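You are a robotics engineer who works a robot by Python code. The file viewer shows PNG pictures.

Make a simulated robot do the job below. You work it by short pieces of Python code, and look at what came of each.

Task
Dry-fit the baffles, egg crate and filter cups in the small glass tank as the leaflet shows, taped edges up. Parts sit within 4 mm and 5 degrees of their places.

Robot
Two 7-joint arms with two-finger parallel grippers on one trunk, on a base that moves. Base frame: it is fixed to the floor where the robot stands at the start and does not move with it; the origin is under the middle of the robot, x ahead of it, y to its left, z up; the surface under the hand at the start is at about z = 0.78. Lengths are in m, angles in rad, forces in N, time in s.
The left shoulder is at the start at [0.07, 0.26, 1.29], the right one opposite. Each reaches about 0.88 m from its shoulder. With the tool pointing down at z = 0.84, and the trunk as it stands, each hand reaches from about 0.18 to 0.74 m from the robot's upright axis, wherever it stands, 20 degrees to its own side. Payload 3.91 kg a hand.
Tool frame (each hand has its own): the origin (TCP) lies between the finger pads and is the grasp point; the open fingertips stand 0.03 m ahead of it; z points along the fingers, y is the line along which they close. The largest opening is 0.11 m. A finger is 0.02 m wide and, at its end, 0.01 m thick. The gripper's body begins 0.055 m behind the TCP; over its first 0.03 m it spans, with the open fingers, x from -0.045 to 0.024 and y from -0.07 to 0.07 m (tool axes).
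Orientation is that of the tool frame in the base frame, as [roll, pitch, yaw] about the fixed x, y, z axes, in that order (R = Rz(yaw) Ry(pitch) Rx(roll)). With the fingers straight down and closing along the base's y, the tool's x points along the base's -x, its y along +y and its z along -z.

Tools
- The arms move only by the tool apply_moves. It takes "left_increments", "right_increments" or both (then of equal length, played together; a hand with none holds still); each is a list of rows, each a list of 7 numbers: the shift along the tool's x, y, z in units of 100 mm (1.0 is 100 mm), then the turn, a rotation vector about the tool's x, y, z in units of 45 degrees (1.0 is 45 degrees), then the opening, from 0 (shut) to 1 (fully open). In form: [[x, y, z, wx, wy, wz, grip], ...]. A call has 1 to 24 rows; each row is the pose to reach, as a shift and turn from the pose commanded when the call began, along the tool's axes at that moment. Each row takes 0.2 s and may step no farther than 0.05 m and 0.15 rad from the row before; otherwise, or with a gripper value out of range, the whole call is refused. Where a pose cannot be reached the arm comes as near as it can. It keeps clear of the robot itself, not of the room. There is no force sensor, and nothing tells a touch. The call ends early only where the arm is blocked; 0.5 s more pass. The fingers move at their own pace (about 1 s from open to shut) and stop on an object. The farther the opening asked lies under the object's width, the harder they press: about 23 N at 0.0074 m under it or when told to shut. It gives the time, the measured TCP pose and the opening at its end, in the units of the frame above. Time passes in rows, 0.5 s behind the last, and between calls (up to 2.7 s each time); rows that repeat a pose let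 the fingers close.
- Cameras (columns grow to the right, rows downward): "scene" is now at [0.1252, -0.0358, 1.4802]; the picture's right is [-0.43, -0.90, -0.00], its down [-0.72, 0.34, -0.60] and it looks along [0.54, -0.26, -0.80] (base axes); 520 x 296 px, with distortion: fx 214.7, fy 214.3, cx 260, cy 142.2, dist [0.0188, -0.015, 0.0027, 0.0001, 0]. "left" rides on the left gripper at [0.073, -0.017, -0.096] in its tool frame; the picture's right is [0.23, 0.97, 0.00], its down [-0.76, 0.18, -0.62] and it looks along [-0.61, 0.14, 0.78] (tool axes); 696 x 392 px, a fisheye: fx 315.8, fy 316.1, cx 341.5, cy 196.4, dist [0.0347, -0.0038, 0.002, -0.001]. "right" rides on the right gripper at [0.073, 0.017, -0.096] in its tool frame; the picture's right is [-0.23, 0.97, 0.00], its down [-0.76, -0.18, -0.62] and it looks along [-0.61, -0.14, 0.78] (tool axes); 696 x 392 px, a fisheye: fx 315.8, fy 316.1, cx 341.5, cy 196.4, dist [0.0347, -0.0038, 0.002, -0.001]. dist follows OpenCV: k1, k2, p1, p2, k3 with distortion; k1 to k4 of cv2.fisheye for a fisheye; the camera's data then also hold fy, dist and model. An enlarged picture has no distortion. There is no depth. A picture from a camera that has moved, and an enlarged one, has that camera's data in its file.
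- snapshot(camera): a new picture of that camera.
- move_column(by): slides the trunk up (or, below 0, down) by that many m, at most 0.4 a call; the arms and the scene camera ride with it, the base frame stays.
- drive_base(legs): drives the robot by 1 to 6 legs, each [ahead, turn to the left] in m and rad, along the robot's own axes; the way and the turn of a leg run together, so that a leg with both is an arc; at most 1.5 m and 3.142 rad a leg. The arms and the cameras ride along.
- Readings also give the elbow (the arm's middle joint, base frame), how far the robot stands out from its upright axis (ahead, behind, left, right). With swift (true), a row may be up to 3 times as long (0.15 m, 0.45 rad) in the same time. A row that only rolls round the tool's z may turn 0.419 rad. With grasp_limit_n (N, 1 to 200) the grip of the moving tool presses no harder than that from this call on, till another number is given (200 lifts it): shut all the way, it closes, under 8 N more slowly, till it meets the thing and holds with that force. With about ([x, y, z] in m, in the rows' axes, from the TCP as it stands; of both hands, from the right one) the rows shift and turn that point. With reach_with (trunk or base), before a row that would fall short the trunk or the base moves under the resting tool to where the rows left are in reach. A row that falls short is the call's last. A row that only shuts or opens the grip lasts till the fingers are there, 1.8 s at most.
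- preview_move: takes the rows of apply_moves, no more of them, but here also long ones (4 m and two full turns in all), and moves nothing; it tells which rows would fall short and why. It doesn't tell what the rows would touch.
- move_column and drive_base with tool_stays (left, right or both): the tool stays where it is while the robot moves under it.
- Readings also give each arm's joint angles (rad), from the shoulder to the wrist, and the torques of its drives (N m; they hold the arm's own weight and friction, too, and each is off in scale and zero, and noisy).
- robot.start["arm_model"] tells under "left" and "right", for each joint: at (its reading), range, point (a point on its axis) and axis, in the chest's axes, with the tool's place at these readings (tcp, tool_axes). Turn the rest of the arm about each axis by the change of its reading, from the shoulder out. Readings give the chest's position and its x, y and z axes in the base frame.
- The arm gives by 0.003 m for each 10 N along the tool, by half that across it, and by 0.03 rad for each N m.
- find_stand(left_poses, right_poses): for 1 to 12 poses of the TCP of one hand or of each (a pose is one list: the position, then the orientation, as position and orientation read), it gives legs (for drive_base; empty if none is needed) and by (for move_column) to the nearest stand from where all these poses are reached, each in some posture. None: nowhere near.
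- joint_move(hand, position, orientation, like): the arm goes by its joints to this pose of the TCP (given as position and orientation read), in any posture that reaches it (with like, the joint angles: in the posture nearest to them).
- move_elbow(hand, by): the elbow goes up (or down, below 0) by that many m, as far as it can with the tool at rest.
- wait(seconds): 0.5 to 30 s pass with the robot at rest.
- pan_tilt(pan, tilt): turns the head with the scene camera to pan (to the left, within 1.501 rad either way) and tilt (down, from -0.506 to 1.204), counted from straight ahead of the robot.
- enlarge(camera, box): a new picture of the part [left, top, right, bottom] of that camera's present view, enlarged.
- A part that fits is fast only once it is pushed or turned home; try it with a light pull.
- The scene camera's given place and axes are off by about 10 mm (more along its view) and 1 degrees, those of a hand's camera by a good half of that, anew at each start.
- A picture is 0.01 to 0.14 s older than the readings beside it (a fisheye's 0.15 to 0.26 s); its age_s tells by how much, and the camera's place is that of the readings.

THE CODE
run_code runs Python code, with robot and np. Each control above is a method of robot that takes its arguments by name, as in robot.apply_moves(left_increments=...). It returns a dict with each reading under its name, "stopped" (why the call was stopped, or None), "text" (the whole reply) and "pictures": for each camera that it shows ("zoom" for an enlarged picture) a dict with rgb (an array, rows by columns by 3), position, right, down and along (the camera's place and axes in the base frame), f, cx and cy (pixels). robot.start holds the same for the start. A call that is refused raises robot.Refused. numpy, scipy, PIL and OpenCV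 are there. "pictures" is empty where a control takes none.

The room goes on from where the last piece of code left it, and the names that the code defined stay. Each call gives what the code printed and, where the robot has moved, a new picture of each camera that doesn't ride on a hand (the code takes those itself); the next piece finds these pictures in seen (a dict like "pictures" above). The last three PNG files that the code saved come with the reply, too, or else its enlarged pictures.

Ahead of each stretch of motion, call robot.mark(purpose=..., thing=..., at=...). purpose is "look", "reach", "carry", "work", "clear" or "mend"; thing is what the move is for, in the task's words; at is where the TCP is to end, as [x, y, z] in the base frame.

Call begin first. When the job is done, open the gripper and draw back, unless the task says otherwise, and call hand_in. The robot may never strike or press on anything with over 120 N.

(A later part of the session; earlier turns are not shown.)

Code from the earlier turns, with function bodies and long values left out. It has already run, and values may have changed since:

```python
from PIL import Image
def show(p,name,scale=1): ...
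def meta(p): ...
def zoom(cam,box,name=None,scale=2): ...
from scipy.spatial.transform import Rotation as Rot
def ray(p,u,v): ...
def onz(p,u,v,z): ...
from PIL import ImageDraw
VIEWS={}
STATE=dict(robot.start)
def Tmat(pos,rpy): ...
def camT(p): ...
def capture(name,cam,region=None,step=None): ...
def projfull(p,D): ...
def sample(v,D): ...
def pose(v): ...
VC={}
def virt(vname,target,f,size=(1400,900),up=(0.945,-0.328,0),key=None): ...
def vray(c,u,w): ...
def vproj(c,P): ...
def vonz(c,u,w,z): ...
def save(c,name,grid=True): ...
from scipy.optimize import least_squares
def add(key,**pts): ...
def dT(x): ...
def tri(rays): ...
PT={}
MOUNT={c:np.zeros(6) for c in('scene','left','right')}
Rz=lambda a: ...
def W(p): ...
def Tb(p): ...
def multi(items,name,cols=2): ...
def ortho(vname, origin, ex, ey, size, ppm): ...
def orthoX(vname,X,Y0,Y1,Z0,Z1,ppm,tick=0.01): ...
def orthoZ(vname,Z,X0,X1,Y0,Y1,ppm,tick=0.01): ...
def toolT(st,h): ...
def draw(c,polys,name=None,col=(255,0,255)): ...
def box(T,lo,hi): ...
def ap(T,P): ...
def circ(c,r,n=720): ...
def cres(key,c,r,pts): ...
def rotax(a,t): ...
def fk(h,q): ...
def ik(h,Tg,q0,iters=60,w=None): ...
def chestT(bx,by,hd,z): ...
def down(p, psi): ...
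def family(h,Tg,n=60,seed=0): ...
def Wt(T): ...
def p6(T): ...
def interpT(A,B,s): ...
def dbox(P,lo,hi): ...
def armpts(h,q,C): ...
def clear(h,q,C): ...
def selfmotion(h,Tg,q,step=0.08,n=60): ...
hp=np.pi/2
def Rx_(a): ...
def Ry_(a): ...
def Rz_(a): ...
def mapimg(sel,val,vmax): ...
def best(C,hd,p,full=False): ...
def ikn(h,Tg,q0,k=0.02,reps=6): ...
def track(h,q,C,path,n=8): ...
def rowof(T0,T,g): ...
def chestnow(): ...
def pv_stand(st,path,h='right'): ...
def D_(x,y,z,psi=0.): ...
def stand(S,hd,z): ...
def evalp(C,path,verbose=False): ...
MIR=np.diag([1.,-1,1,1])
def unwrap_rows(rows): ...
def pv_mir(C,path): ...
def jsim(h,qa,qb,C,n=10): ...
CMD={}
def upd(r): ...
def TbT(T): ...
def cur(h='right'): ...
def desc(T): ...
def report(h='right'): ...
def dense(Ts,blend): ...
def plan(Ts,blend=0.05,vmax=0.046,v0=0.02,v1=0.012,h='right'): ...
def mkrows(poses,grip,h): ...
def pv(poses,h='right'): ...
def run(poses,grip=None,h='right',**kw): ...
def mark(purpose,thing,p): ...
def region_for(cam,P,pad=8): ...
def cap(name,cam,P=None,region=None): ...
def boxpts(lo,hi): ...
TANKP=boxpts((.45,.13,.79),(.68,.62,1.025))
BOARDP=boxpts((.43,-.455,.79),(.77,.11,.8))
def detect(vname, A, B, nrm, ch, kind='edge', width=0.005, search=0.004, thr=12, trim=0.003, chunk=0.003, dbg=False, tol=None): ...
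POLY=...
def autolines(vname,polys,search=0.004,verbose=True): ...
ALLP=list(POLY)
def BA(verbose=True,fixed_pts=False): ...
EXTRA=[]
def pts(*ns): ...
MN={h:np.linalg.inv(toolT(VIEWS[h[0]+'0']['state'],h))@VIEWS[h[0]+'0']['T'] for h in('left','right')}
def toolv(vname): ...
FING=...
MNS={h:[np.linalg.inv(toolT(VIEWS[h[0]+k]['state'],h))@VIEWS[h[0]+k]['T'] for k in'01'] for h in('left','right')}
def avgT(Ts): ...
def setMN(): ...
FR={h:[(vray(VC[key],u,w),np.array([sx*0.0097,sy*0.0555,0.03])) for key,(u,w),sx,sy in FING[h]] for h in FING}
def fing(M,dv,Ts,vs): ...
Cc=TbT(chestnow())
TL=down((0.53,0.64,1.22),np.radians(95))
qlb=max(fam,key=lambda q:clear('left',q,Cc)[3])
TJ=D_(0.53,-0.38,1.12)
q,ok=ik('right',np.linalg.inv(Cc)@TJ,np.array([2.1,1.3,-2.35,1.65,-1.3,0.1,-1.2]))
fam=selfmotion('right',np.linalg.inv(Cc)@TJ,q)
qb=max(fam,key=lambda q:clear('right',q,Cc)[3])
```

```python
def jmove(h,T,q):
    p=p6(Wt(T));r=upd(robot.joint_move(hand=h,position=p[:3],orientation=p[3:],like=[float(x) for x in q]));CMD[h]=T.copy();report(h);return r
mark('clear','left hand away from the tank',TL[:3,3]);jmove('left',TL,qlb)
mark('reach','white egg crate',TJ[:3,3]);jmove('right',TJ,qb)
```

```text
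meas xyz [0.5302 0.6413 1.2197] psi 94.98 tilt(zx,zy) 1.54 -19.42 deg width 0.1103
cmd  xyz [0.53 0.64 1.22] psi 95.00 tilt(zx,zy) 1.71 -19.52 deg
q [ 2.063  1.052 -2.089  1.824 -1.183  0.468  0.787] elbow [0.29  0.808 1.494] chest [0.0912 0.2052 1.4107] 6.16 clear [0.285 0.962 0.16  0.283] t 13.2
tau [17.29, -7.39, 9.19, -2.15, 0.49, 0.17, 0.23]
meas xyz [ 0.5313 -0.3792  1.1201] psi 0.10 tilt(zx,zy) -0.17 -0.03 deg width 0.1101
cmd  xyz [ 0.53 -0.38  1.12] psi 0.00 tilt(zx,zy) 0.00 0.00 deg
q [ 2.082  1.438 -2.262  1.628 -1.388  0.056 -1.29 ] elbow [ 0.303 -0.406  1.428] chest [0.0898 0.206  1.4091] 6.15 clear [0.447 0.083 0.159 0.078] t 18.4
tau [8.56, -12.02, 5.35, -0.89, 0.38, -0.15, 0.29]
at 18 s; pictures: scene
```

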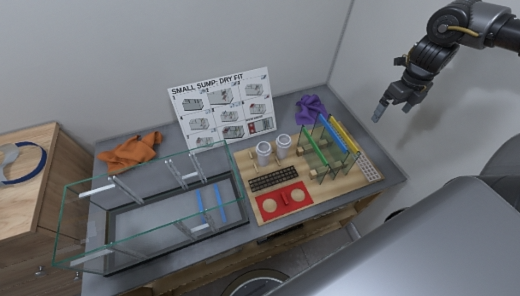

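```python
def addMN(vn):
    v=VIEWS[vn];MNS[v['cam']].append(np.linalg.inv(toolT(v['state'],v['cam']))@v['T']);setMN()
v=cap('r2','right',region=(0,0,620,290));addMN('r2')
v=cap('l2','left',np.vstack([TANKP]));addMN('l2');print(len(v['tiles']))
for vn in('r2','l2'): autolines(vn,ALLP,0.004)
BA()
for p in('rim','tR','w1','w2'): pts(*POLY[p][0])
show(VIEWS['r2']['full'],'a.png',1.5);show(VIEWS['l2']['full'],'b.png',1.5)
```

```text
9
r2 cFR-cFL 30/154 [-1.1 -1.1] w4.9; cBR-cFR 19/68 [-0.7 -0.7] w4.9; tRfr-tRfl 4/4 [-0.6 -0.7]; tRfl-tRbl 49/49 [1.2 0.9]; tRbl-tRbr 4/4 [0.8 0.7]; tRbr-tRfr 49/49 [-0.9 -0.7]; tLfr-tLfl 4/4 [-0.6 -0.7]; tLfl-tLbl 49/49 [1.1 0.8]; tLbl-tLbr 4/4 [0.8 0.7]; tLbr-tLfr 49/49 [-0.9 -1. ]; rFR-rFL 56/65 [-1.  -0.9]; rFL-rBL 29/29 [1. 1.]; bFR-bFL 127/182 [-0.8 -0.6]; bFL-bBL 64/109 [1.1 0.8]; bBL-bBR 145/182 [0.4 0.5]; bBR-bFR 47/109 [-1.3 -1.2]; w1FR-w1FL 14/14 [-1.2 -1.2]; w1FL-w1BL 41/41 [0.9 0.9]; w1BR-w1FR 41/41 [-1.1 -1.1]; kFR-kFL 51/64 [-2.6 -2.5]; kFL-kBL 11/13 [1.6 1.6]
l2 cFR-cFL 152/154 [0.3 0.2] w4.9; cFL-cBL 57/68 [-0.1 -0.3] w4.8; cBL-cBR 153/154 [0.4 0. ] w4.7; cBR-cFR 68/68 [ 0.8 -0.2] w4.9; tRfr-tRfl 4/4 [0.3 0.2]; tRfl-tRbl 49/49 [ 0.2 -0. ]; tRbl-tRbr 4/4 [-0.1 -0.1]; tRbr-tRfr 49/49 [-0.1 -0.3]; tLfr-tLfl 4/4 [0.1 0.1]; tLfl-tLbl 49/49 [ 0.  -0.1]; tLbl-tLbr 4/4 [-0. -0.]; tLbr-tLfr 49/49 [-0.  -0.1]; rBL-rBR 65/65 [-0.4 -0.4]; rBR-rFR 29/29 [-0.6 -0.7]; bFR-bFL 96/182 [0.6 0.3]; bBL-bBR 87/182 [-0.  -0.4]; bBR-bFR 34/109 [-0.6 -1.5]; w1FR-w1FL 14/14 [0.4 0.4]; w1BL-w1BR 14/14 [-0.6 -0.6]; w1BR-w1FR 41/41 [-2.9 -3.1]; w2BL-w2BR 12/14 [-0.4 -0.8]; w2BR-w2FR 41/41 [-1.9 -2.6]; kBL-kBR 64/64 [-0.1 -0.1]; kBR-kFR 13/13 [-1.8 -1.7]
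line rms px 0.38 [(('l1', 'bBR', 'bFR'), 3.1), (('l1', 'bBR', 'bFR'), 3.0), (('r0', 'kFL', 'kBL'), 1.9), (('r1', 'kFL', 'kBL'), 1.7), (('r1', 'kFL', 'kBL'), 1.6), (('r0', 'kFL', 'kBL'), 1.5)]
scene [ 3.  -8.8  5.6] [-0.7   0.74  1.05] sd [0.8 0.7 0.7] [0.07 0.07 0.07]
left [ 1.6 -1.2  9.6] [-0.01 -0.15  0.2 ] sd [0.3 0.3 0.5] [0.06 0.06 0.06]
right [ 2.3 -3.7 -3.3] [0.22 0.2  0.11] sd [0.3 0.3 0.5] [0.06 0.06 0.06]
  dv l0 [ 0.2 -0.1  0.6] [-0.1 -0.5 -1. ]
  dv l1 [-0.4 -0.1 -0.6] [-0.6 -0.1  0.5]
  dv l2 [-0.   0.4 -0.3] [0.5 0.1 0.8]
  dv r0 [-0.5  0.  -0. ] [ 0.7 -0.4  0.3]
  dv r1 [ 0.4 -0.4 -0.1] [ 0.4  0.1 -0.2]
  dv r2 [-0.3 -0.5  0.1] [-0.2 -0.   0. ]
  dv s0 [ 0.2 -0.1 -0. ] [-0.1 -0.   0. ]
  dv s1 [-0.2  0.1  0. ] [-0.   0.2  0.2]
cFR [0.4601 0.1398 1.0191]
cFL [0.4617 0.6147 1.0192]
cBL [0.6766 0.614  1.0192]
cBR [0.675  0.1391 1.0192]
tRfr [0.4878 0.2131 0.7905]
tRfl [0.4879 0.2252 0.7905]
tRbl [0.6479 0.2247 0.7905]
tRbr [0.6479 0.2126 0.7905]
w1FR [ 0.4351 -0.4303  0.7972]
w1FL [ 0.4373 -0.3778  0.7972]
w1BL [ 0.5733 -0.3835  0.7972]
w1BR [ 0.5711 -0.436   0.7972]
w2FR [ 0.6276 -0.4086  0.7972]
w2FL [ 0.6284 -0.3561  0.7972]
w2BL [ 0.7644 -0.3582  0.7972]
w2BR [ 0.7636 -0.4107  0.7972]
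at 18 s; pictures: a.png, b.png
```

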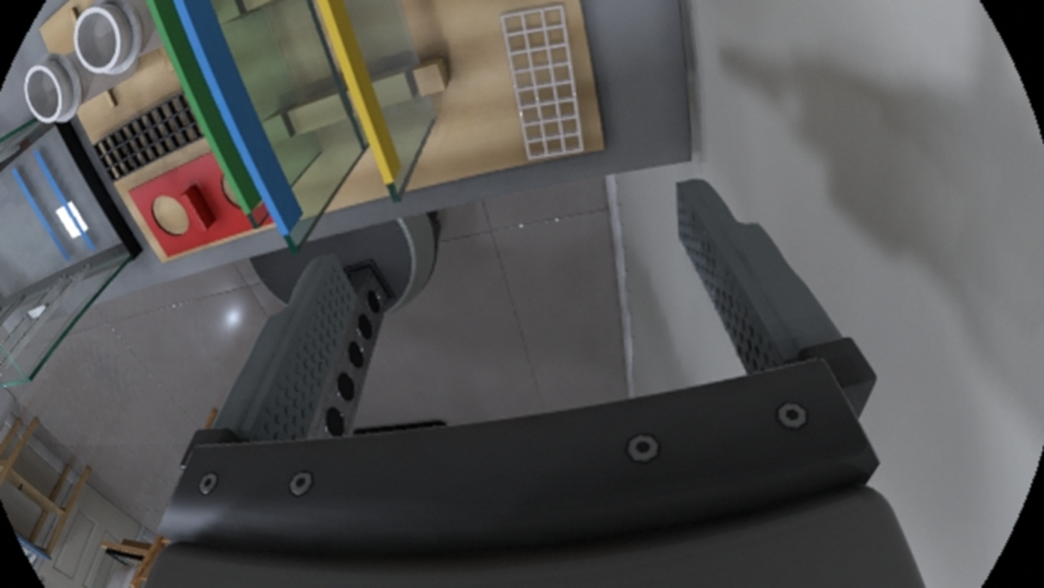

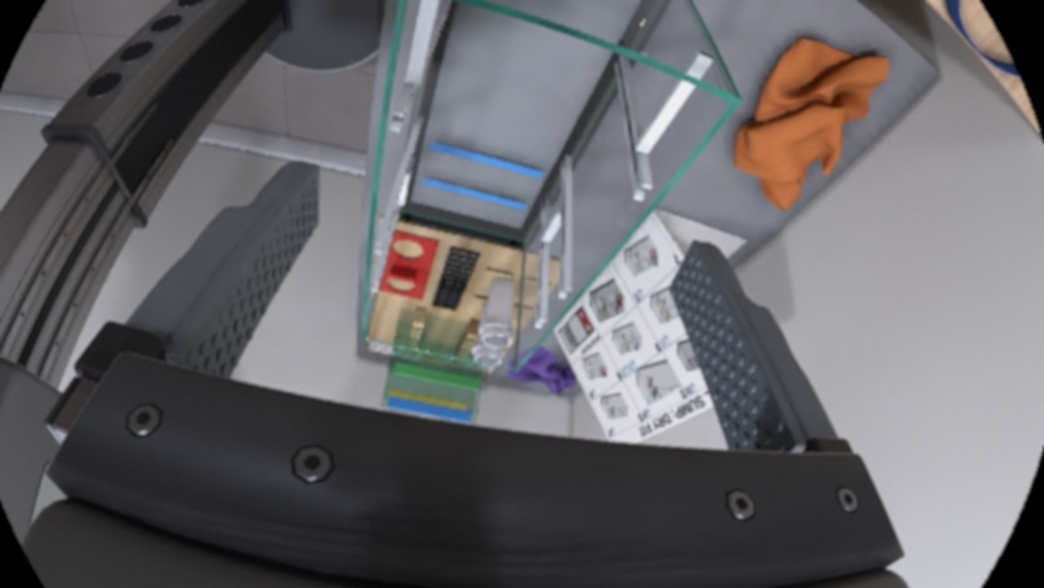

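```python
def rectpose(p):
    fr,fl,bl,br=[Tb(PT[n]) for n in POLY[p][0]];c=(fr+fl+bl+br)/4;d=(bl+br-fl-fr)/2;e=(fl+bl-fr-br)/2
    yaw=(np.arctan2(d[1],d[0])*np.linalg.norm(d)+(np.arctan2(e[1],e[0])-hp)*np.linalg.norm(e))/(np.linalg.norm(d)+np.linalg.norm(e))
    return c,yaw,np.linalg.norm(d),np.linalg.norm(e)
for p in POLY: c,y,a,b=rectpose(p);print(p,c,np.degrees(y).round(2),round(a,4),round(b,4))
ZB=rectpose('board')[0][2]
c,yaw,_,_=rectpose('w1');OFF=0.025
G=down([*(c[:2]-OFF*np.array([np.cos(yaw),np.sin(yaw)])),ZB+0.032],yaw)
def up(T,dz=0,dx=0,dy=0):
    T=T.copy();T[:3,3]+=[dx,dy,dz];return T
ps=plan([up(G,0.12),G],0.06,v1=0.006);print(len(ps),pv(ps))
TANKC=rectpose('rim')
print(robot.preview_move(right_increments=mkrows([up(G,.12),G,up(G,.08),D_(.52,-.40,1.05),D_(.56,-.05,1.065),D_(.543,.255,1.065),D_(.543,.255,.823)],None,'right')[0])['text'])
mark('reach','white egg crate',G[:3,3])
run(ps,0.072/0.11);report()
```

```text
rim [0.5684 0.3769 1.0192] -0.19 0.2149 0.4749
tR [0.5679 0.2189 0.7905] -0.17 0.16 0.0121
tL [0.5681 0.2909 0.7905] -0.18 0.16 0.0121
red [ 0.4876 -0.0176  0.793 ] -0.16 0.0996 0.2067
board [ 0.5995 -0.1725  0.7878] -0.19 0.3394 0.5594
w1 [ 0.5042 -0.4069  0.7972] -2.39 0.1361 0.0526
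w2 [ 0.696  -0.3834  0.7972] -0.9 0.136 0.0525
blk [ 0.5834 -0.0127  0.8041] -0.2 0.053 0.2031
10 every row is in reach
every row is in reach
{"right joints allow a turn about the tool's z of": [6.283, -1.92]}
meas xyz [ 0.4788 -0.4059  0.8197] psi -2.08 tilt(zx,zy) -0.01 -0.21 deg width 0.0719
cmd  xyz [ 0.4792 -0.4058  0.8198] psi -2.39 tilt(zx,zy) 0.00 0.00 deg
q [ 0.984  1.127 -2.178  1.129 -0.417  0.162 -1.229] elbow [ 0.367 -0.363  1.291] chest [0.09   0.206  1.4085] 6.15 clear [0.437 0.098 0.159 0.388] t 20.9
tau [9.3, 13.28, 2.43, -2.87, 0.42, -0.25, 0.32]
at 21 s; pictures: scene
```

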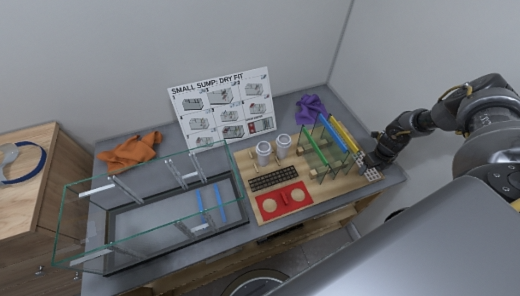

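```python
v=cap('r3','right',region=(150,0,550,270));addMN('r3')
v=cap('s3','scene',boxpts((.42,-.47,.78),(.6,-.34,.86)))
autolines('r3',['w1','board'],0.003)
T=cur()
def tbox(T,lo,hi): return box(Wt(T),lo,hi)
c,yaw,Lw,Ww=rectpose('w1');Tw=np.eye(4);Tw[:3,:3]=Rz(yaw);Tw[:3,3]=c
def fingers(T,wd): return tbox(T,(-.01,wd/2,0),(.01,wd/2+.01,.03))+tbox(T,(-.01,-wd/2-.01,0),(.01,-wd/2,.03))
pol=tbox(Tw,(-Lw/2,-Ww/2,-0.009),(Lw/2,Ww/2,0))
draw(virt('r3',W(ap(T,[0,0,.025])),1400,(1400,1000)),pol,'a.png')
draw(virt('s3',W(ap(T,[0.01,0,.02])),7000,(1200,900),up=(0,0,1)),pol+fingers(T,0.072),'b.png')
```

```text
r3 w1FR-w1FL 14/14 [-0.7 -0.5]; w1FL-w1BL 42/42 [ 0.  -0.1]; w1BR-w1FR 36/42 [-0.1 -0.2]; bFR-bFL 30/183 [-0.4 -0.1]; bBR-bFR 18/109 [-0.1 -0.1]
at 21 s; pictures: a.png, b.png
```

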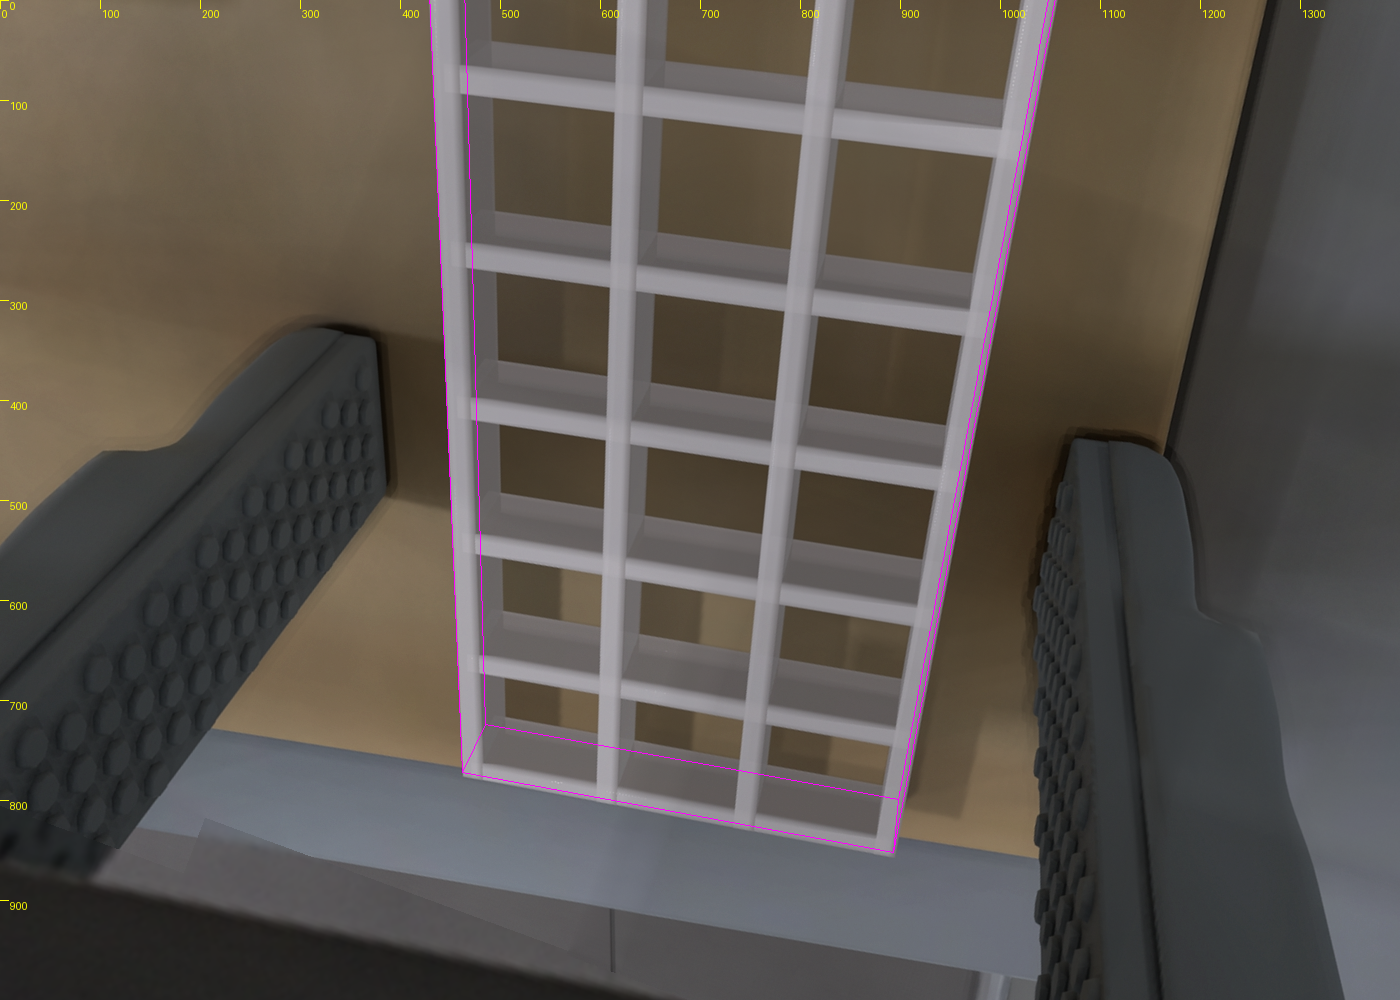

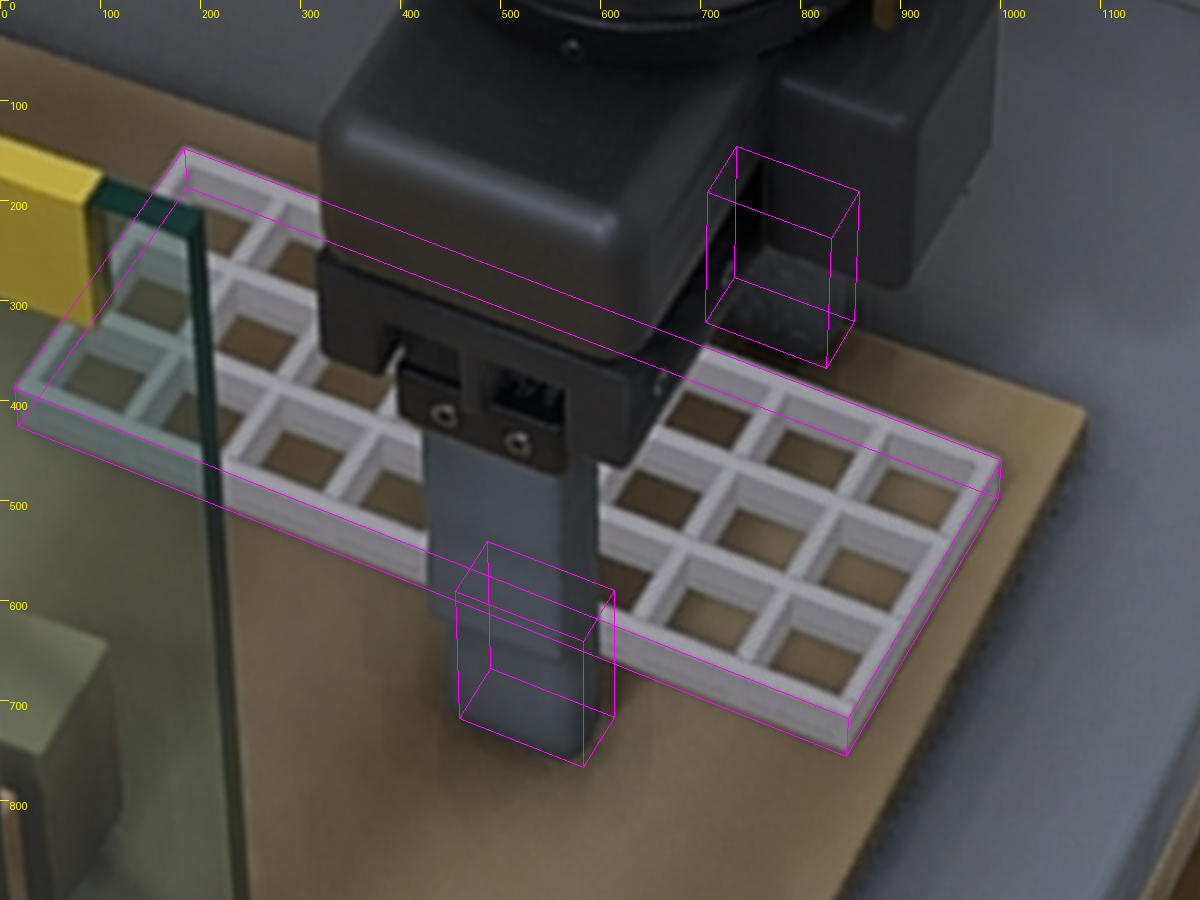

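```python
def surf(lo,hi,d=0.01):
    ax=[np.linspace(l,h,max(2,int((h-l)/d)+1)) for l,h in zip(lo,hi)];g=np.stack(np.meshgrid(*ax,indexing='ij'),-1)
    m=np.zeros(g.shape[:3],bool);m[[0,-1]]=1;m[:,[0,-1]]=1;m[:,:,[0,-1]]=1;return g[m]
def handpts(wd):
    a=np.linspace(0,2*np.pi,24,endpoint=False)
    wr=np.array([[.048*np.cos(t),.048*np.sin(t),z] for t in a for z in np.linspace(-.23,-.12,8)])
    return dict(fing=np.vstack([surf((-.01,s*wd/2-(0.011 if s<0 else 0),0),(.01,s*wd/2+(0.011 if s>0 else 0),.03),.005) for s in(1,-1)]+[surf((-.012,s*wd/2-(0.017 if s<0 else 0),-.06),(.012,s*wd/2+(0.017 if s>0 else 0),0.002),.006) for s in(1,-1)]),
      body=np.vstack([surf((-.025,-.058,-.115),(.025,.058,-.055)),surf((-.047,-.025,-.115),(0,.025,-.07)),wr]),cam=surf((.06,0,-.13),(.1,.04,-.082)))
def zbox(c,s): return (tuple(np.array(c)-np.array(s)/2),tuple(np.array(c)+np.array(s)/2))
OB={'wallF':((.458,.137,.78),(.464,.617,1.019)),'wallB':((.673,.137,.78),(.679,.617,1.019)),'wallR':((.458,.137,.78),(.679,.142,1.019)),'wallL':((.458,.612,.78),(.679,.617,1.019)),
 'ye':((.497,-.305,.78),(.705,-.298,.958)),'bl':((.497,-.245,.78),(.705,-.238,.993)),'gr':((.497,-.185,.78),(.705,-.178,.938)),'rack1':((.528,-.328,.78),(.552,-.156,.82)),'rack2':((.652,-.328,.78),(.676,-.156,.82)),
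 'cup1':((.647,-.034,.78),(.711,.032,.906)),'cup2':((.653,-.126,.78),(.718,-.06,.906)),'leaf':((.82,-.14,.78),(1.0,.30,1.12)),'room':((-1,-.7,0),(2,-.55,3))}
for y in(.255,.331,.500):
    OB['railF%d'%(y*1000)]=((.463,y-.0093,.79),(.4715,y+.0093,1.0045));OB['railB%d'%(y*1000)]=((.665,y-.0093,.79),(.674,y+.0093,1.0045))
OB['ledgeF']=((.463,.264,.877),(.4755,.322,.8835));OB['ledgeB']=((.661,.264,.877),(.674,.322,.8835))
def check(poses,wd,held=None,skip=(),n=4):
    parts=handpts(wd)
    if held is not None: parts['held']=surf(*held,0.006)
    seq=[CMD['right']]+list(poses);res={}
    for i in range(len(poses)):
        for s in np.linspace(0,1,n+1)[1:]:
            T=interpT(seq[i],seq[i+1],s)
            for pn,P in parts.items():
                Q=ap(T,P)
                for on,b in OB.items():
                    if on in skip and pn=='held': continue
                    d=dbox(Q,*b).min()
                    if d<res.get((pn,on),(0.035,0))[0]: res[(pn,on)]=(d,i)
    print('rows',len(poses),'near:',['%s/%s %.0f@%d'%(*k,v[0]*1000,v[1]) for k,v in sorted(res.items(),key=lambda kv:kv[1][0])[:10]])
def grip(g,**kw):
    r=run([CMD['right']],g,**kw);print('width',STATE['right_width']);return r
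mark('reach','white egg crate',G[:3,3]);grip(0.0);report()
def tankT():
    c,yaw,_,_=rectpose('rim');T=np.eye(4);T[:3,:3]=Rz(yaw);T[:3,3]=[c[0],c[1],rectpose('tR')[0][2]];return T
TK=tankT();print(TK)
for n in['yLa','yRa','gLa','gRa','tRfl','tLfr','cFR']: print(n,ap(np.linalg.inv(TK),Tb(PT[n])))
```

```text
{"right joints allow a turn about the tool's z of": [6.283, -1.92]}
width 0.0513
meas xyz [ 0.4792 -0.4058  0.8194] psi -2.08 tilt(zx,zy) -0.01 -0.21 deg width 0.0513
cmd  xyz [ 0.4792 -0.4058  0.8198] psi -2.39 tilt(zx,zy) 0.00 0.00 deg
q [ 0.983  1.126 -2.178  1.127 -0.415  0.162 -1.229] elbow [ 0.371 -0.359  1.291] chest [0.0901 0.206  1.4085] 6.16 clear [0.437 0.098 0.159 0.388] t 22.0
tau [10.03, 13.62, 1.97, -2.68, 0.39, -0.08, 0.24]
[[ 1.      0.0033  0.      0.5684]
 [-0.0033  1.     -0.      0.3769]
 [-0.      0.      1.      0.7905]
 [ 0.      0.      0.      1.    ]]
yLa [ 0.0966 -0.1132  0.2138]
yRa [ 0.0965 -0.1314  0.214 ]
gLa [ 0.0966 -0.0372  0.2136]
gRa [ 0.0962 -0.0557  0.214 ]
tRfl [-0.08  -0.152 -0.   ]
tLfr [-0.08   -0.0921 -0.    ]
cFR [-0.1075 -0.2375  0.2286]
at 22 s; pictures: scene
```

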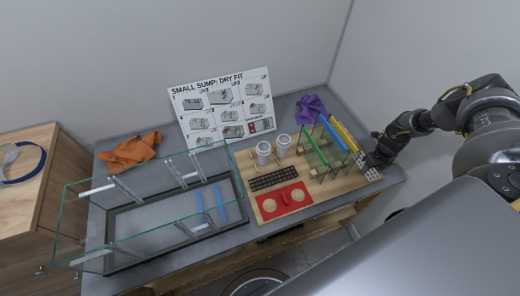

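```python
def TKp(x,y,z,psi=0.): return TK@down((x,y,z),psi)
HELD=((-.068+OFF,-.0263,.022),(.068+OFF,.0263,.032))
Pw=TKp(-OFF,-0.122,0.0315)
ps=plan([D_(0.485,-0.405,1.06,np.radians(-2)),D_(0.55,-0.05,1.085),up(Pw,0.265),up(Pw,0.15)],[0.06,0.15,0.04])
check(ps,0.052,HELD);print(pv(ps))
```

```text
rows 25 near: ['held/railF255 28@21', 'held/railB255 29@22']
Traceback (most recent call last):
  File "code43", line 6, in <module>
    check(ps,0.052,HELD);print(pv(ps))
                               ~~^^^^
  File "code29", line 57, in pv
    return robot.preview_move(**{h+'_increments':mkrows(poses,None,h)[0]})['text']
           ~~~~~~~~~~~~~~~~~~^^^^^^^^^^^^^^^^^^^^^^^^^^^^^^^^^^^^^^^^^^^^^
Refused: the rows must be a list of 1 to 24 entries
at 22 s; pictures: none, as the robot has not moved
```

```python
ps=plan([D_(0.485,-0.405,1.06,np.radians(-2)),D_(0.55,-0.05,1.085),up(Pw,0.265),up(Pw,0.15)],[0.06,0.15,0.04],vmax=0.0495,v1=0.016)
check(ps,0.052,HELD);t=pv(ps);print(t)
if t.startswith('every'):
    mark('carry','white egg crate',Pw[:3,3]);run(ps);report()
```

```text
rows 23 near: ['held/railF255 28@21', 'held/railB255 29@20']
every row is in reach
{"right joints allow a turn about the tool's z of": [2.967, -3.316]}
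meas xyz [0.5432 0.2549 0.9731] psi -0.01 tilt(zx,zy) 0.11 -0.03 deg width 0.0001
cmd  xyz [0.5429 0.255  0.972 ] psi -0.19 tilt(zx,zy) 0.00 0.00 deg
q [ 1.436 -0.07  -2.044  1.487 -1.098 -0.098  0.103] elbow [0.549 0.044 1.347] chest [0.0905 0.2067 1.4122] 6.16 clear [0.071 0.446 0.159 0.331] t 27.1
tau [20.31, -1.22, 4.83, -0.04, 0.41, -0.26, 0.33]
at 27 s; pictures: scene
```

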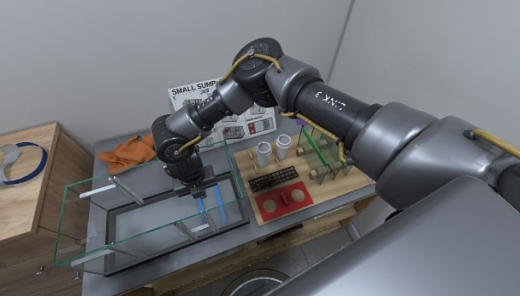

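```python
v=cap('s4','scene',np.vstack([TANKP,BOARDP]))
save(virt('s4',W((0.58,-0.15,0.82)),1600,(1600,1000)),'a.png')
show(robot.snapshot(camera='right')['pictures']['right'],'b.png',1.5)
```

```text
at 27 s; pictures: a.png, b.png
```

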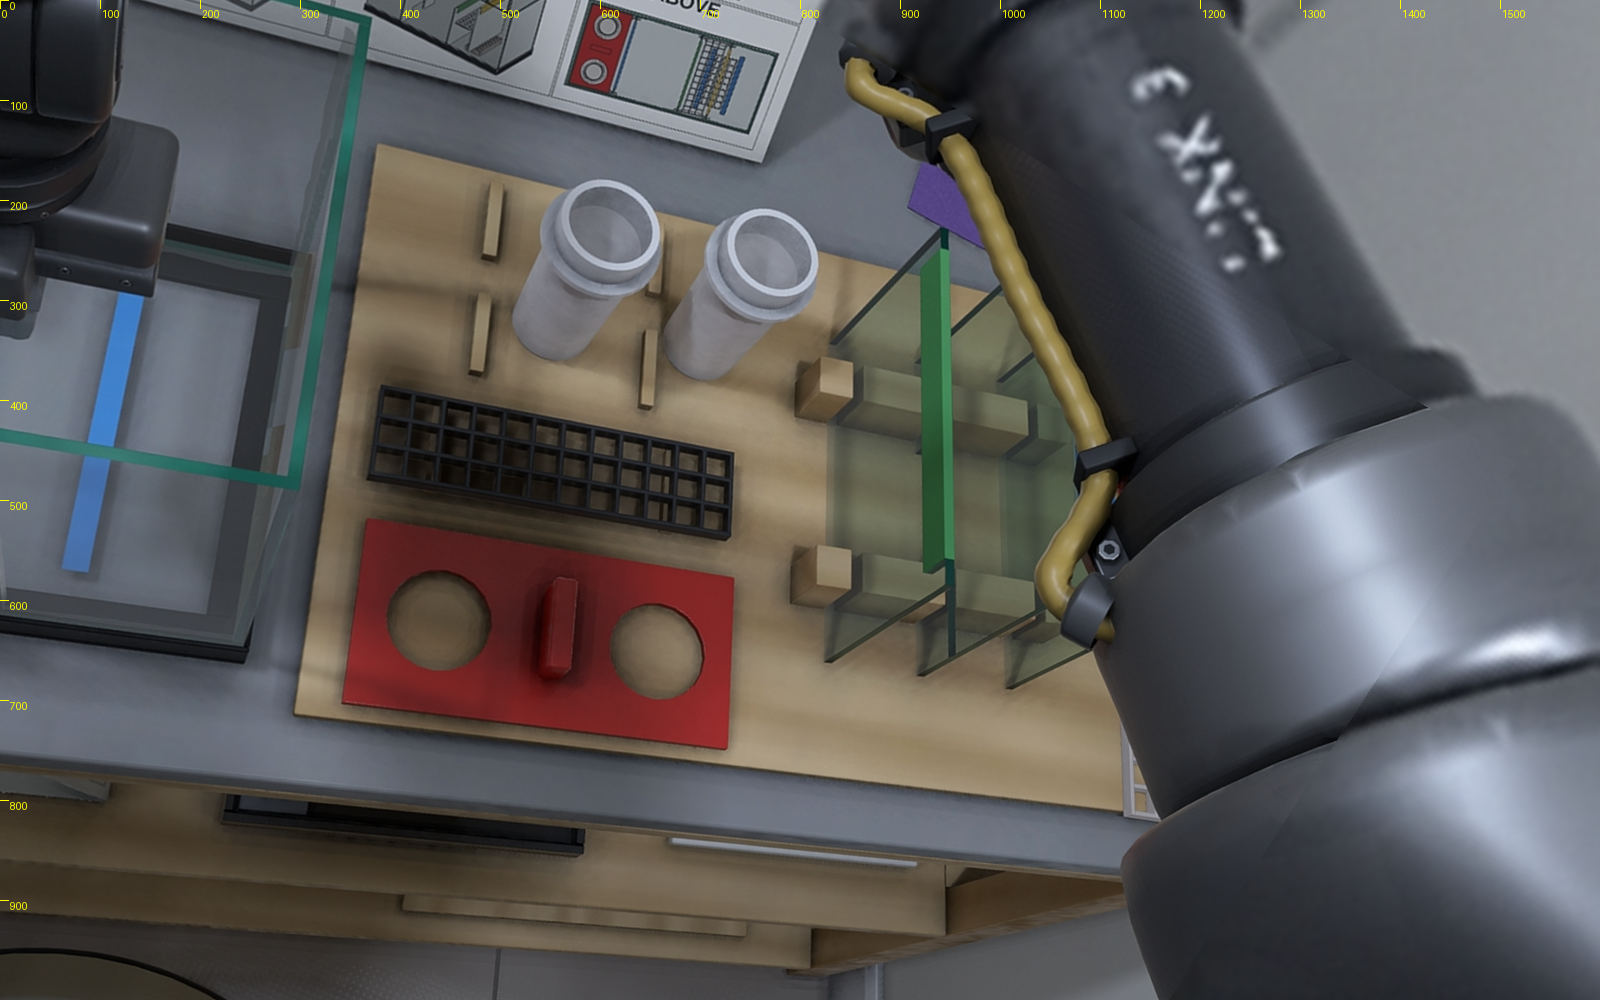

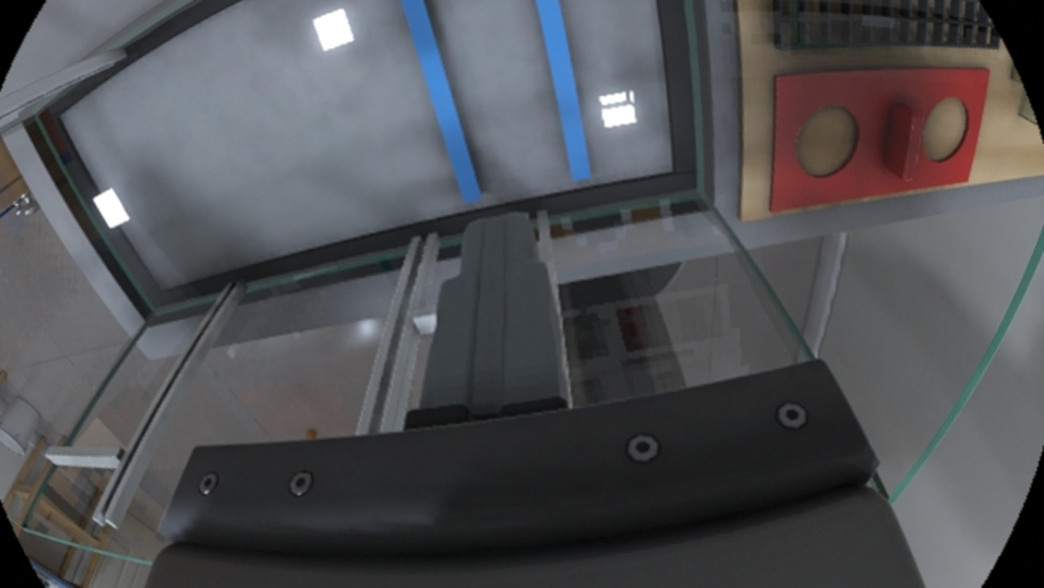

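```python
v=cap('l4','left',boxpts((.38,-.5,.78),(.8,-.3,.82)))
v=cap('r4','right',region=(300,0,696,200));addMN('r4')
pol=tbox(Tw,(-Lw/2,-Ww/2,-0.009),(Lw/2,Ww/2,0))
a=draw(virt('s4',W((0.47,-0.39,0.79)),7000,(900,700)),pol)
b=draw(virt('l4',W((0.55,-0.39,0.79)),5000,(900,700),up=(0,0,1)),pol)
c=draw(virt('r4',W((0.5,-0.39,0.79)),2500,(900,700),up=(0,0,1)),pol)
multi([a,b,c],'a.png')
```

```text
at 27 s; pictures: a.png
```

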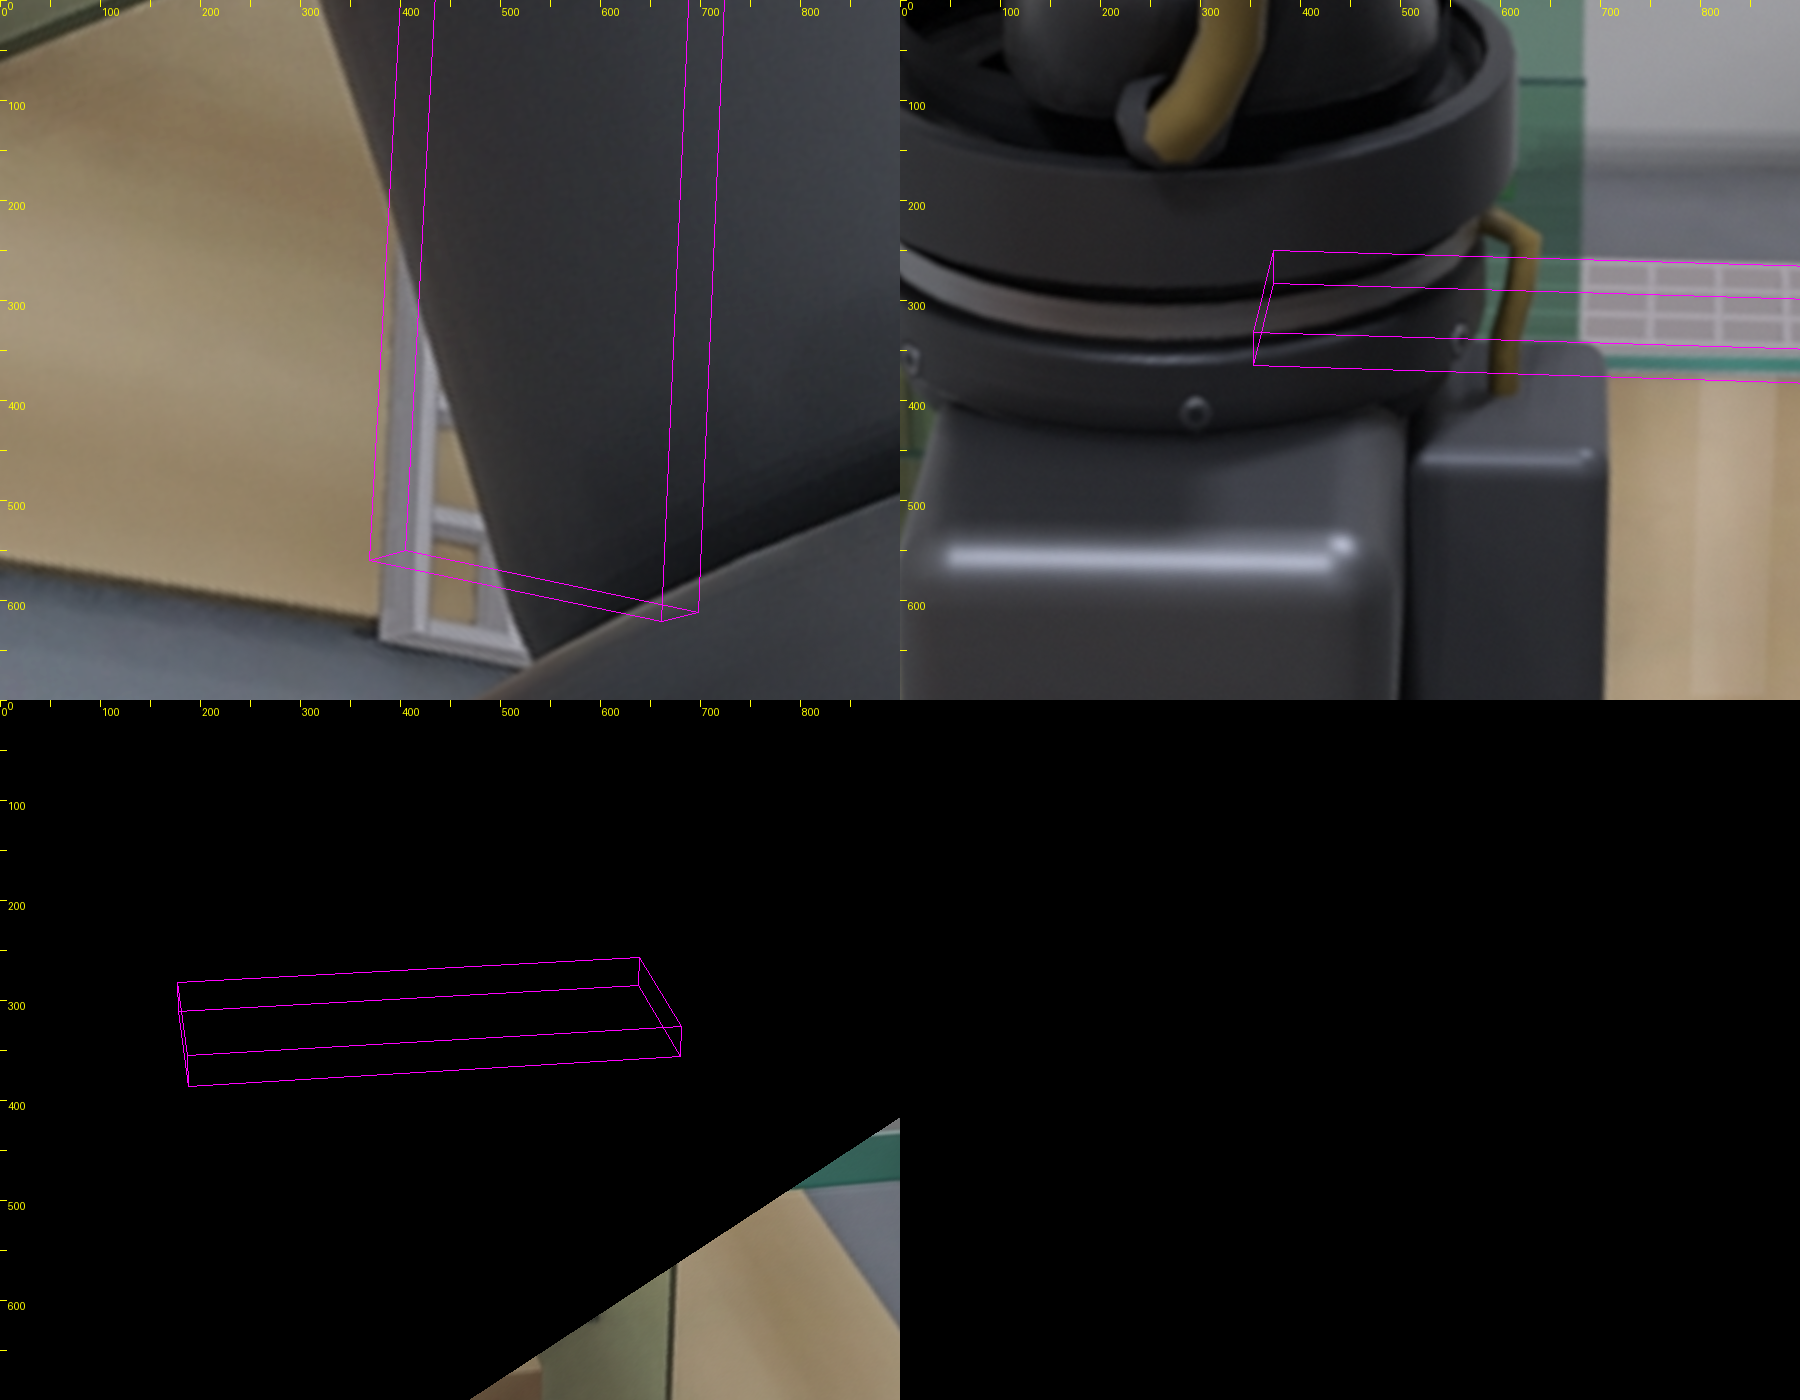

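```python
v=cap('l4','left',boxpts((.44,.13,.79),(.68,.45,1.2)))
v=cap('r4','right',region=(30,0,696,290))
for vn in('s4','l4','r4'): autolines(vn,['rim','tR','tL','red','board'],0.003)
BA()
T=cur();Xc=T[0,3]
def orthoY(vname,Y,X0,X1,Z0,Z1,ppm,tick=0.01):
    img=ortho(vname,(X0,Y,Z1),(1,0,0),(0,0,-1),(int((X1-X0)*ppm),int((Z1-Z0)*ppm)),ppm)
    im=Image.fromarray(img);d=ImageDraw.Draw(im)
    for y in np.arange(np.ceil(X0/tick)*tick,X1,tick):
        u=(y-X0)*ppm;d.line([u,0,u,8],fill=(255,255,0));d.text((u-8,9),'%d'%round(y*1000),fill=(255,255,0))
    for z in np.arange(np.ceil(Z0/tick)*tick,Z1,tick):
        u=(Z1-z)*ppm;d.line([0,u,8,u],fill=(255,255,0));d.text((10,u-5),'%d'%round(z*1000),fill=(255,255,0))
    return im
orthoY('l4',0.24,0.44,0.70,0.9,1.2,4000).save('a.png')
save(virt('r4',W(ap(T,[0,0,.0])),2500,(900,1100),up=(0,0,1)),'b.png')
```

```text
s4 cFR-cFL 154/154 [ 0.1 -0. ] w4.9; cFL-cBL 68/68 [ 0. -0.] w4.9; cBL-cBR 112/154 [-0.2 -0.2] w4.9; cBR-cFR 68/68 [-0.2 -0.1] w4.9; tRfr-tRfl 4/4 [-0.1 -0. ]; tRfl-tRbl 49/50 [ 0.1 -0. ]; tRbr-tRfr 49/50 [ 0. -0.]; tLfr-tLfl 4/4 [-0. -0.]; tLfl-tLbl 35/50 [ 0.1 -0. ]; tLbr-tLfr 24/50 [ 0.  -0.1]; rBL-rBR 65/65 [-0.3 -0.1]; rBR-rFR 29/29 [-0.1 -0.2]; bBL-bBR 85/183 [-0.3 -0.2]
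l4 cFR-cFL 151/154 [0.3 0.3] w4.8; cFL-cBL 27/68 [0.5 0.4] w4.8; cBL-cBR 115/154 [0.1 0. ] w4.8; cBR-cFR 37/68 [0.7 0.3] w4.8; tRfr-tRfl 4/4 [0.1 0.1]; tRfl-tRbl 50/50 [0.3 0.2]; tRbl-tRbr 4/4 [0. 0.]; tRbr-tRfr 50/50 [-0.3 -0.4]; tLfr-tLfl 4/4 [0.1 0.1]; tLfl-tLbl 50/50 [0.4 0.3]; tLbl-tLbr 4/4 [0. 0.]; tLbr-tLfr 50/50 [-0.3 -0.4]; rBL-rBR 54/65 [-0.3 -0.2]; rBR-rFR 29/29 [ 0. -0.]; bFR-bFL 73/183 [0.2 0.3]; bBL-bBR 88/183 [ 0. -0.]; bBR-bFR 15/109 [0.5 0.3]
r4 cBR-cFR 36/68 [-0.9 -1. ] w4.8; tRfr-tRfl 4/4 [-0.5 -0.5]; tRfl-tRbl 50/50 [1.  0.9]; tRbl-tRbr 4/4 [0.4 0.5]; tRbr-tRfr 50/50 [-1.  -0.9]; tLfr-tLfl 4/4 [-0.5 -0.5]; tLfl-tLbl 44/50 [0.9 1. ]; tLbr-tLfr 43/50 [-1.  -0.9]; rFR-rFL 56/65 [-0.4 -0.4]; rBR-rFR 29/29 [0.3 0.5]; bFR-bFL 131/183 [ 0.3 -0.2]
line rms px 0.36 [(('l1', 'bBR', 'bFR'), 3.4), (('l1', 'bBR', 'bFR'), 3.1), (('r0', 'kFL', 'kBL'), 1.9), (('r1', 'kFL', 'kBL'), 1.7), (('r0', 'kFL', 'kBL'), 1.6), (('r1', 'kFL', 'kBL'), 1.6)]
scene [ 3.  -8.9  5.9] [-0.7   0.75  1.06] sd [0.7 0.6 0.6] [0.06 0.06 0.06]
left [ 1.5 -1.   9.7] [-0.   -0.16  0.21] sd [0.3 0.3 0.5] [0.05 0.05 0.05]
right [ 2.1 -3.5 -3.3] [0.23 0.22 0.12] sd [0.3 0.3 0.4] [0.05 0.05 0.05]
  dv l0 [ 0.1 -0.2  0.4] [-0.  -0.5 -1.1]
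  dv l1 [-0.6 -0.3 -0.7] [-0.4 -0.2  0.4]
  dv l2 [-0.   0.6  0.1] [ 0.4 -0.1  0.6]
  dv l4 [-0.2  0.2 -0.4] [-0.1  0.   0.3]
  dv r0 [-0.4 -0.1 -0. ] [ 0.7 -0.7  0.2]
  dv r1 [ 0.4 -0.5 -0. ] [ 0.4 -0.3 -0.3]
  dv r2 [-0.3 -0.4  0.1] [-0.4 -0.3  0.1]
  dv r3 [ 0.1 -0.2 -0. ] [-0.3 -0.8 -0.7]
  dv r4 [-1.1 -0.  -0.1] [0.7 1.4 0.8]
  dv s0 [ 0.2 -0.2 -0.1] [-0.1 -0.1  0. ]
  dv s1 [-0.1  0.1  0. ] [0.  0.2 0.1]
  dv s4 [-0.1  0.1  0.1] [-0.1  0.1  0. ]
at 27 s; pictures: a.png, b.png
```

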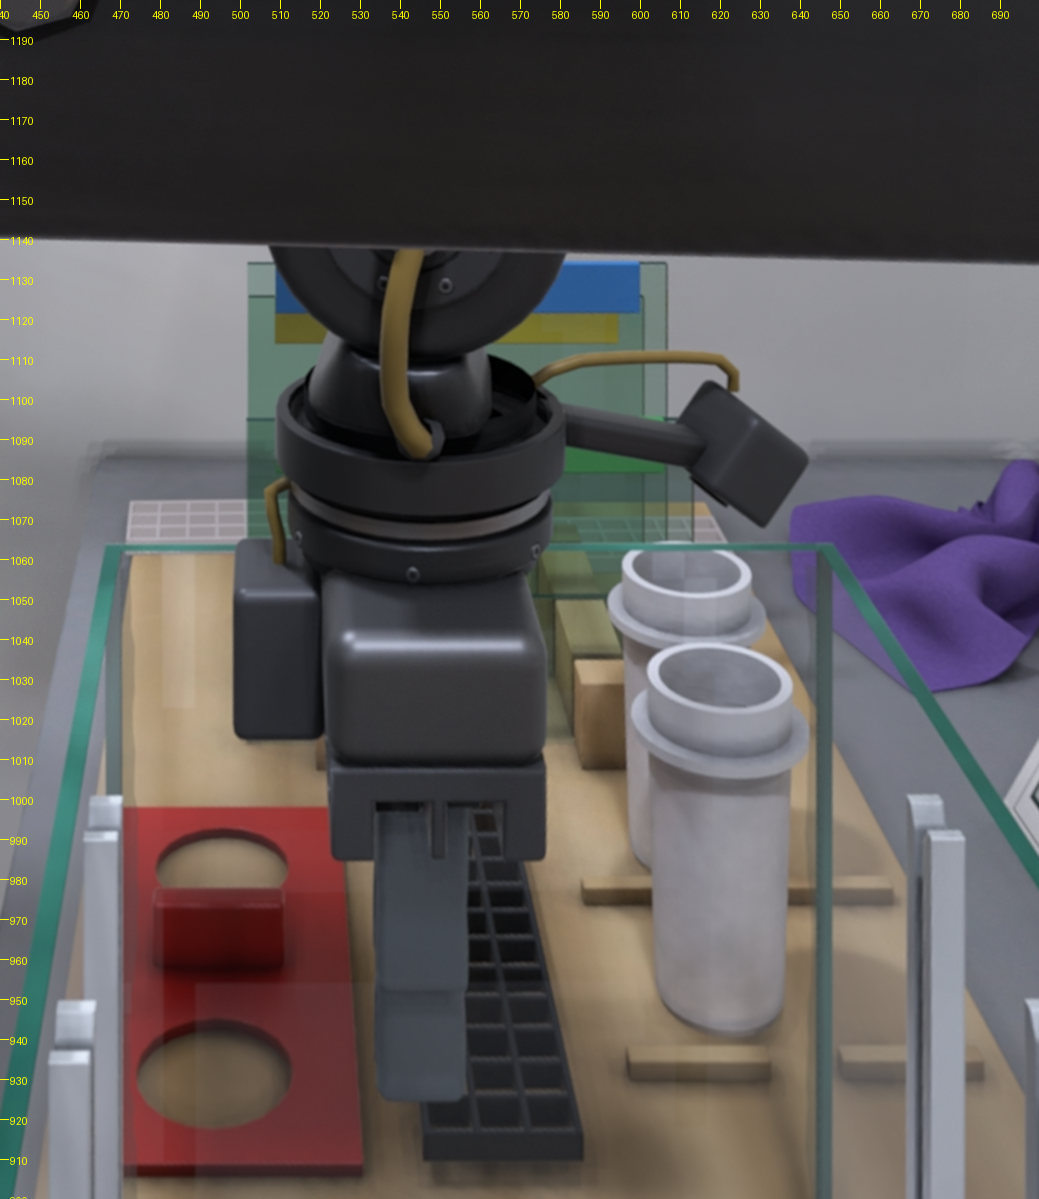

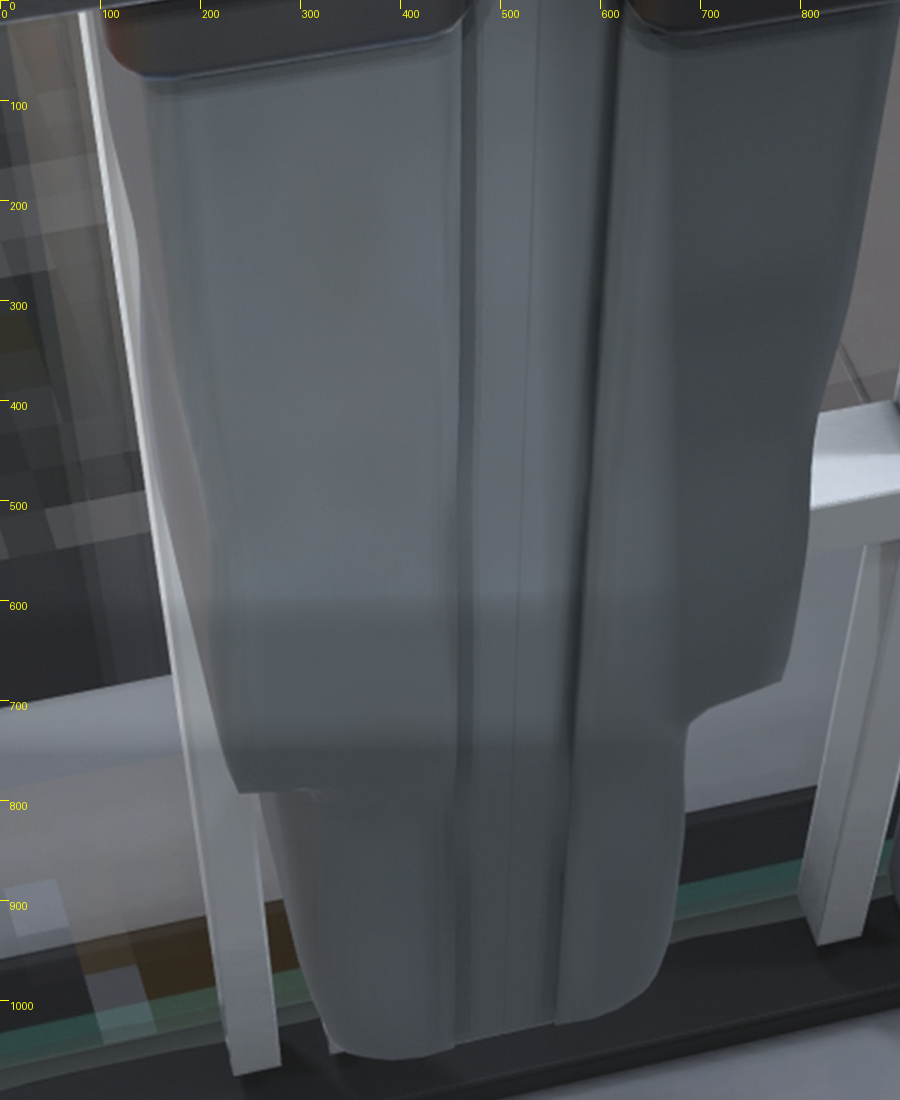

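```python
TILT=np.radians(5.5)
def lean(p,psi,tilt=TILT,tip=0.03):
    # pose whose fingertip middle is at p; the wrist leans away from the camera's side
    T=down(p,psi);T[:3,:3]=T[:3,:3]@Ry_(np.array(tilt));T[:3,3]=np.array(p)-T[:3,2]*tip;return T
Tt=lean((0.495,-0.407,ZB+0.05),np.radians(-2.4));print(desc(Tt),ap(Tt,[0,0,-.19]),ap(Tt,[.099,0,-.111]))
ps=plan([up(CMD['right'],0.11),D_(0.55,-0.05,1.085),up(Tt,0.20),Tt],[0.05,0.15,0.06],vmax=0.0495,v1=0.016)
check(ps,0.072);t=pv(ps);print(t)
if t.startswith('every'):
    mark('mend','white egg crate',Tt[:3,3]);run(ps,0.072/0.11);report()
```

```text
xyz [ 0.4921 -0.4069  0.8677] psi -2.40 tilt(zx,zy) 5.49 -0.23 deg [ 0.4739 -0.4061  1.0568] [ 0.58   -0.4106  0.9877]
rows 22 near: ['fing/wallR 34@4']
every row is in reach
{"right joints allow a turn about the tool's z of": [4.538, -1.745]}
meas xyz [ 0.4937 -0.4062  0.8699] psi -2.19 tilt(zx,zy) 5.48 -0.30 deg width 0.0718
cmd  xyz [ 0.4921 -0.4069  0.8677] psi -2.40 tilt(zx,zy) 5.49 -0.23 deg
q [ 1.094  1.265 -2.15   1.314 -0.438  0.054 -1.276] elbow [ 0.34  -0.385  1.33 ] chest [0.0918 0.2061 1.41  ] 6.15 clear [0.447 0.098 0.159 0.416] t 31.9
tau [9.4, 12.57, 2.81, -1.7, 0.56, -0.24, 0.31]
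at 32 s; pictures: scene
```

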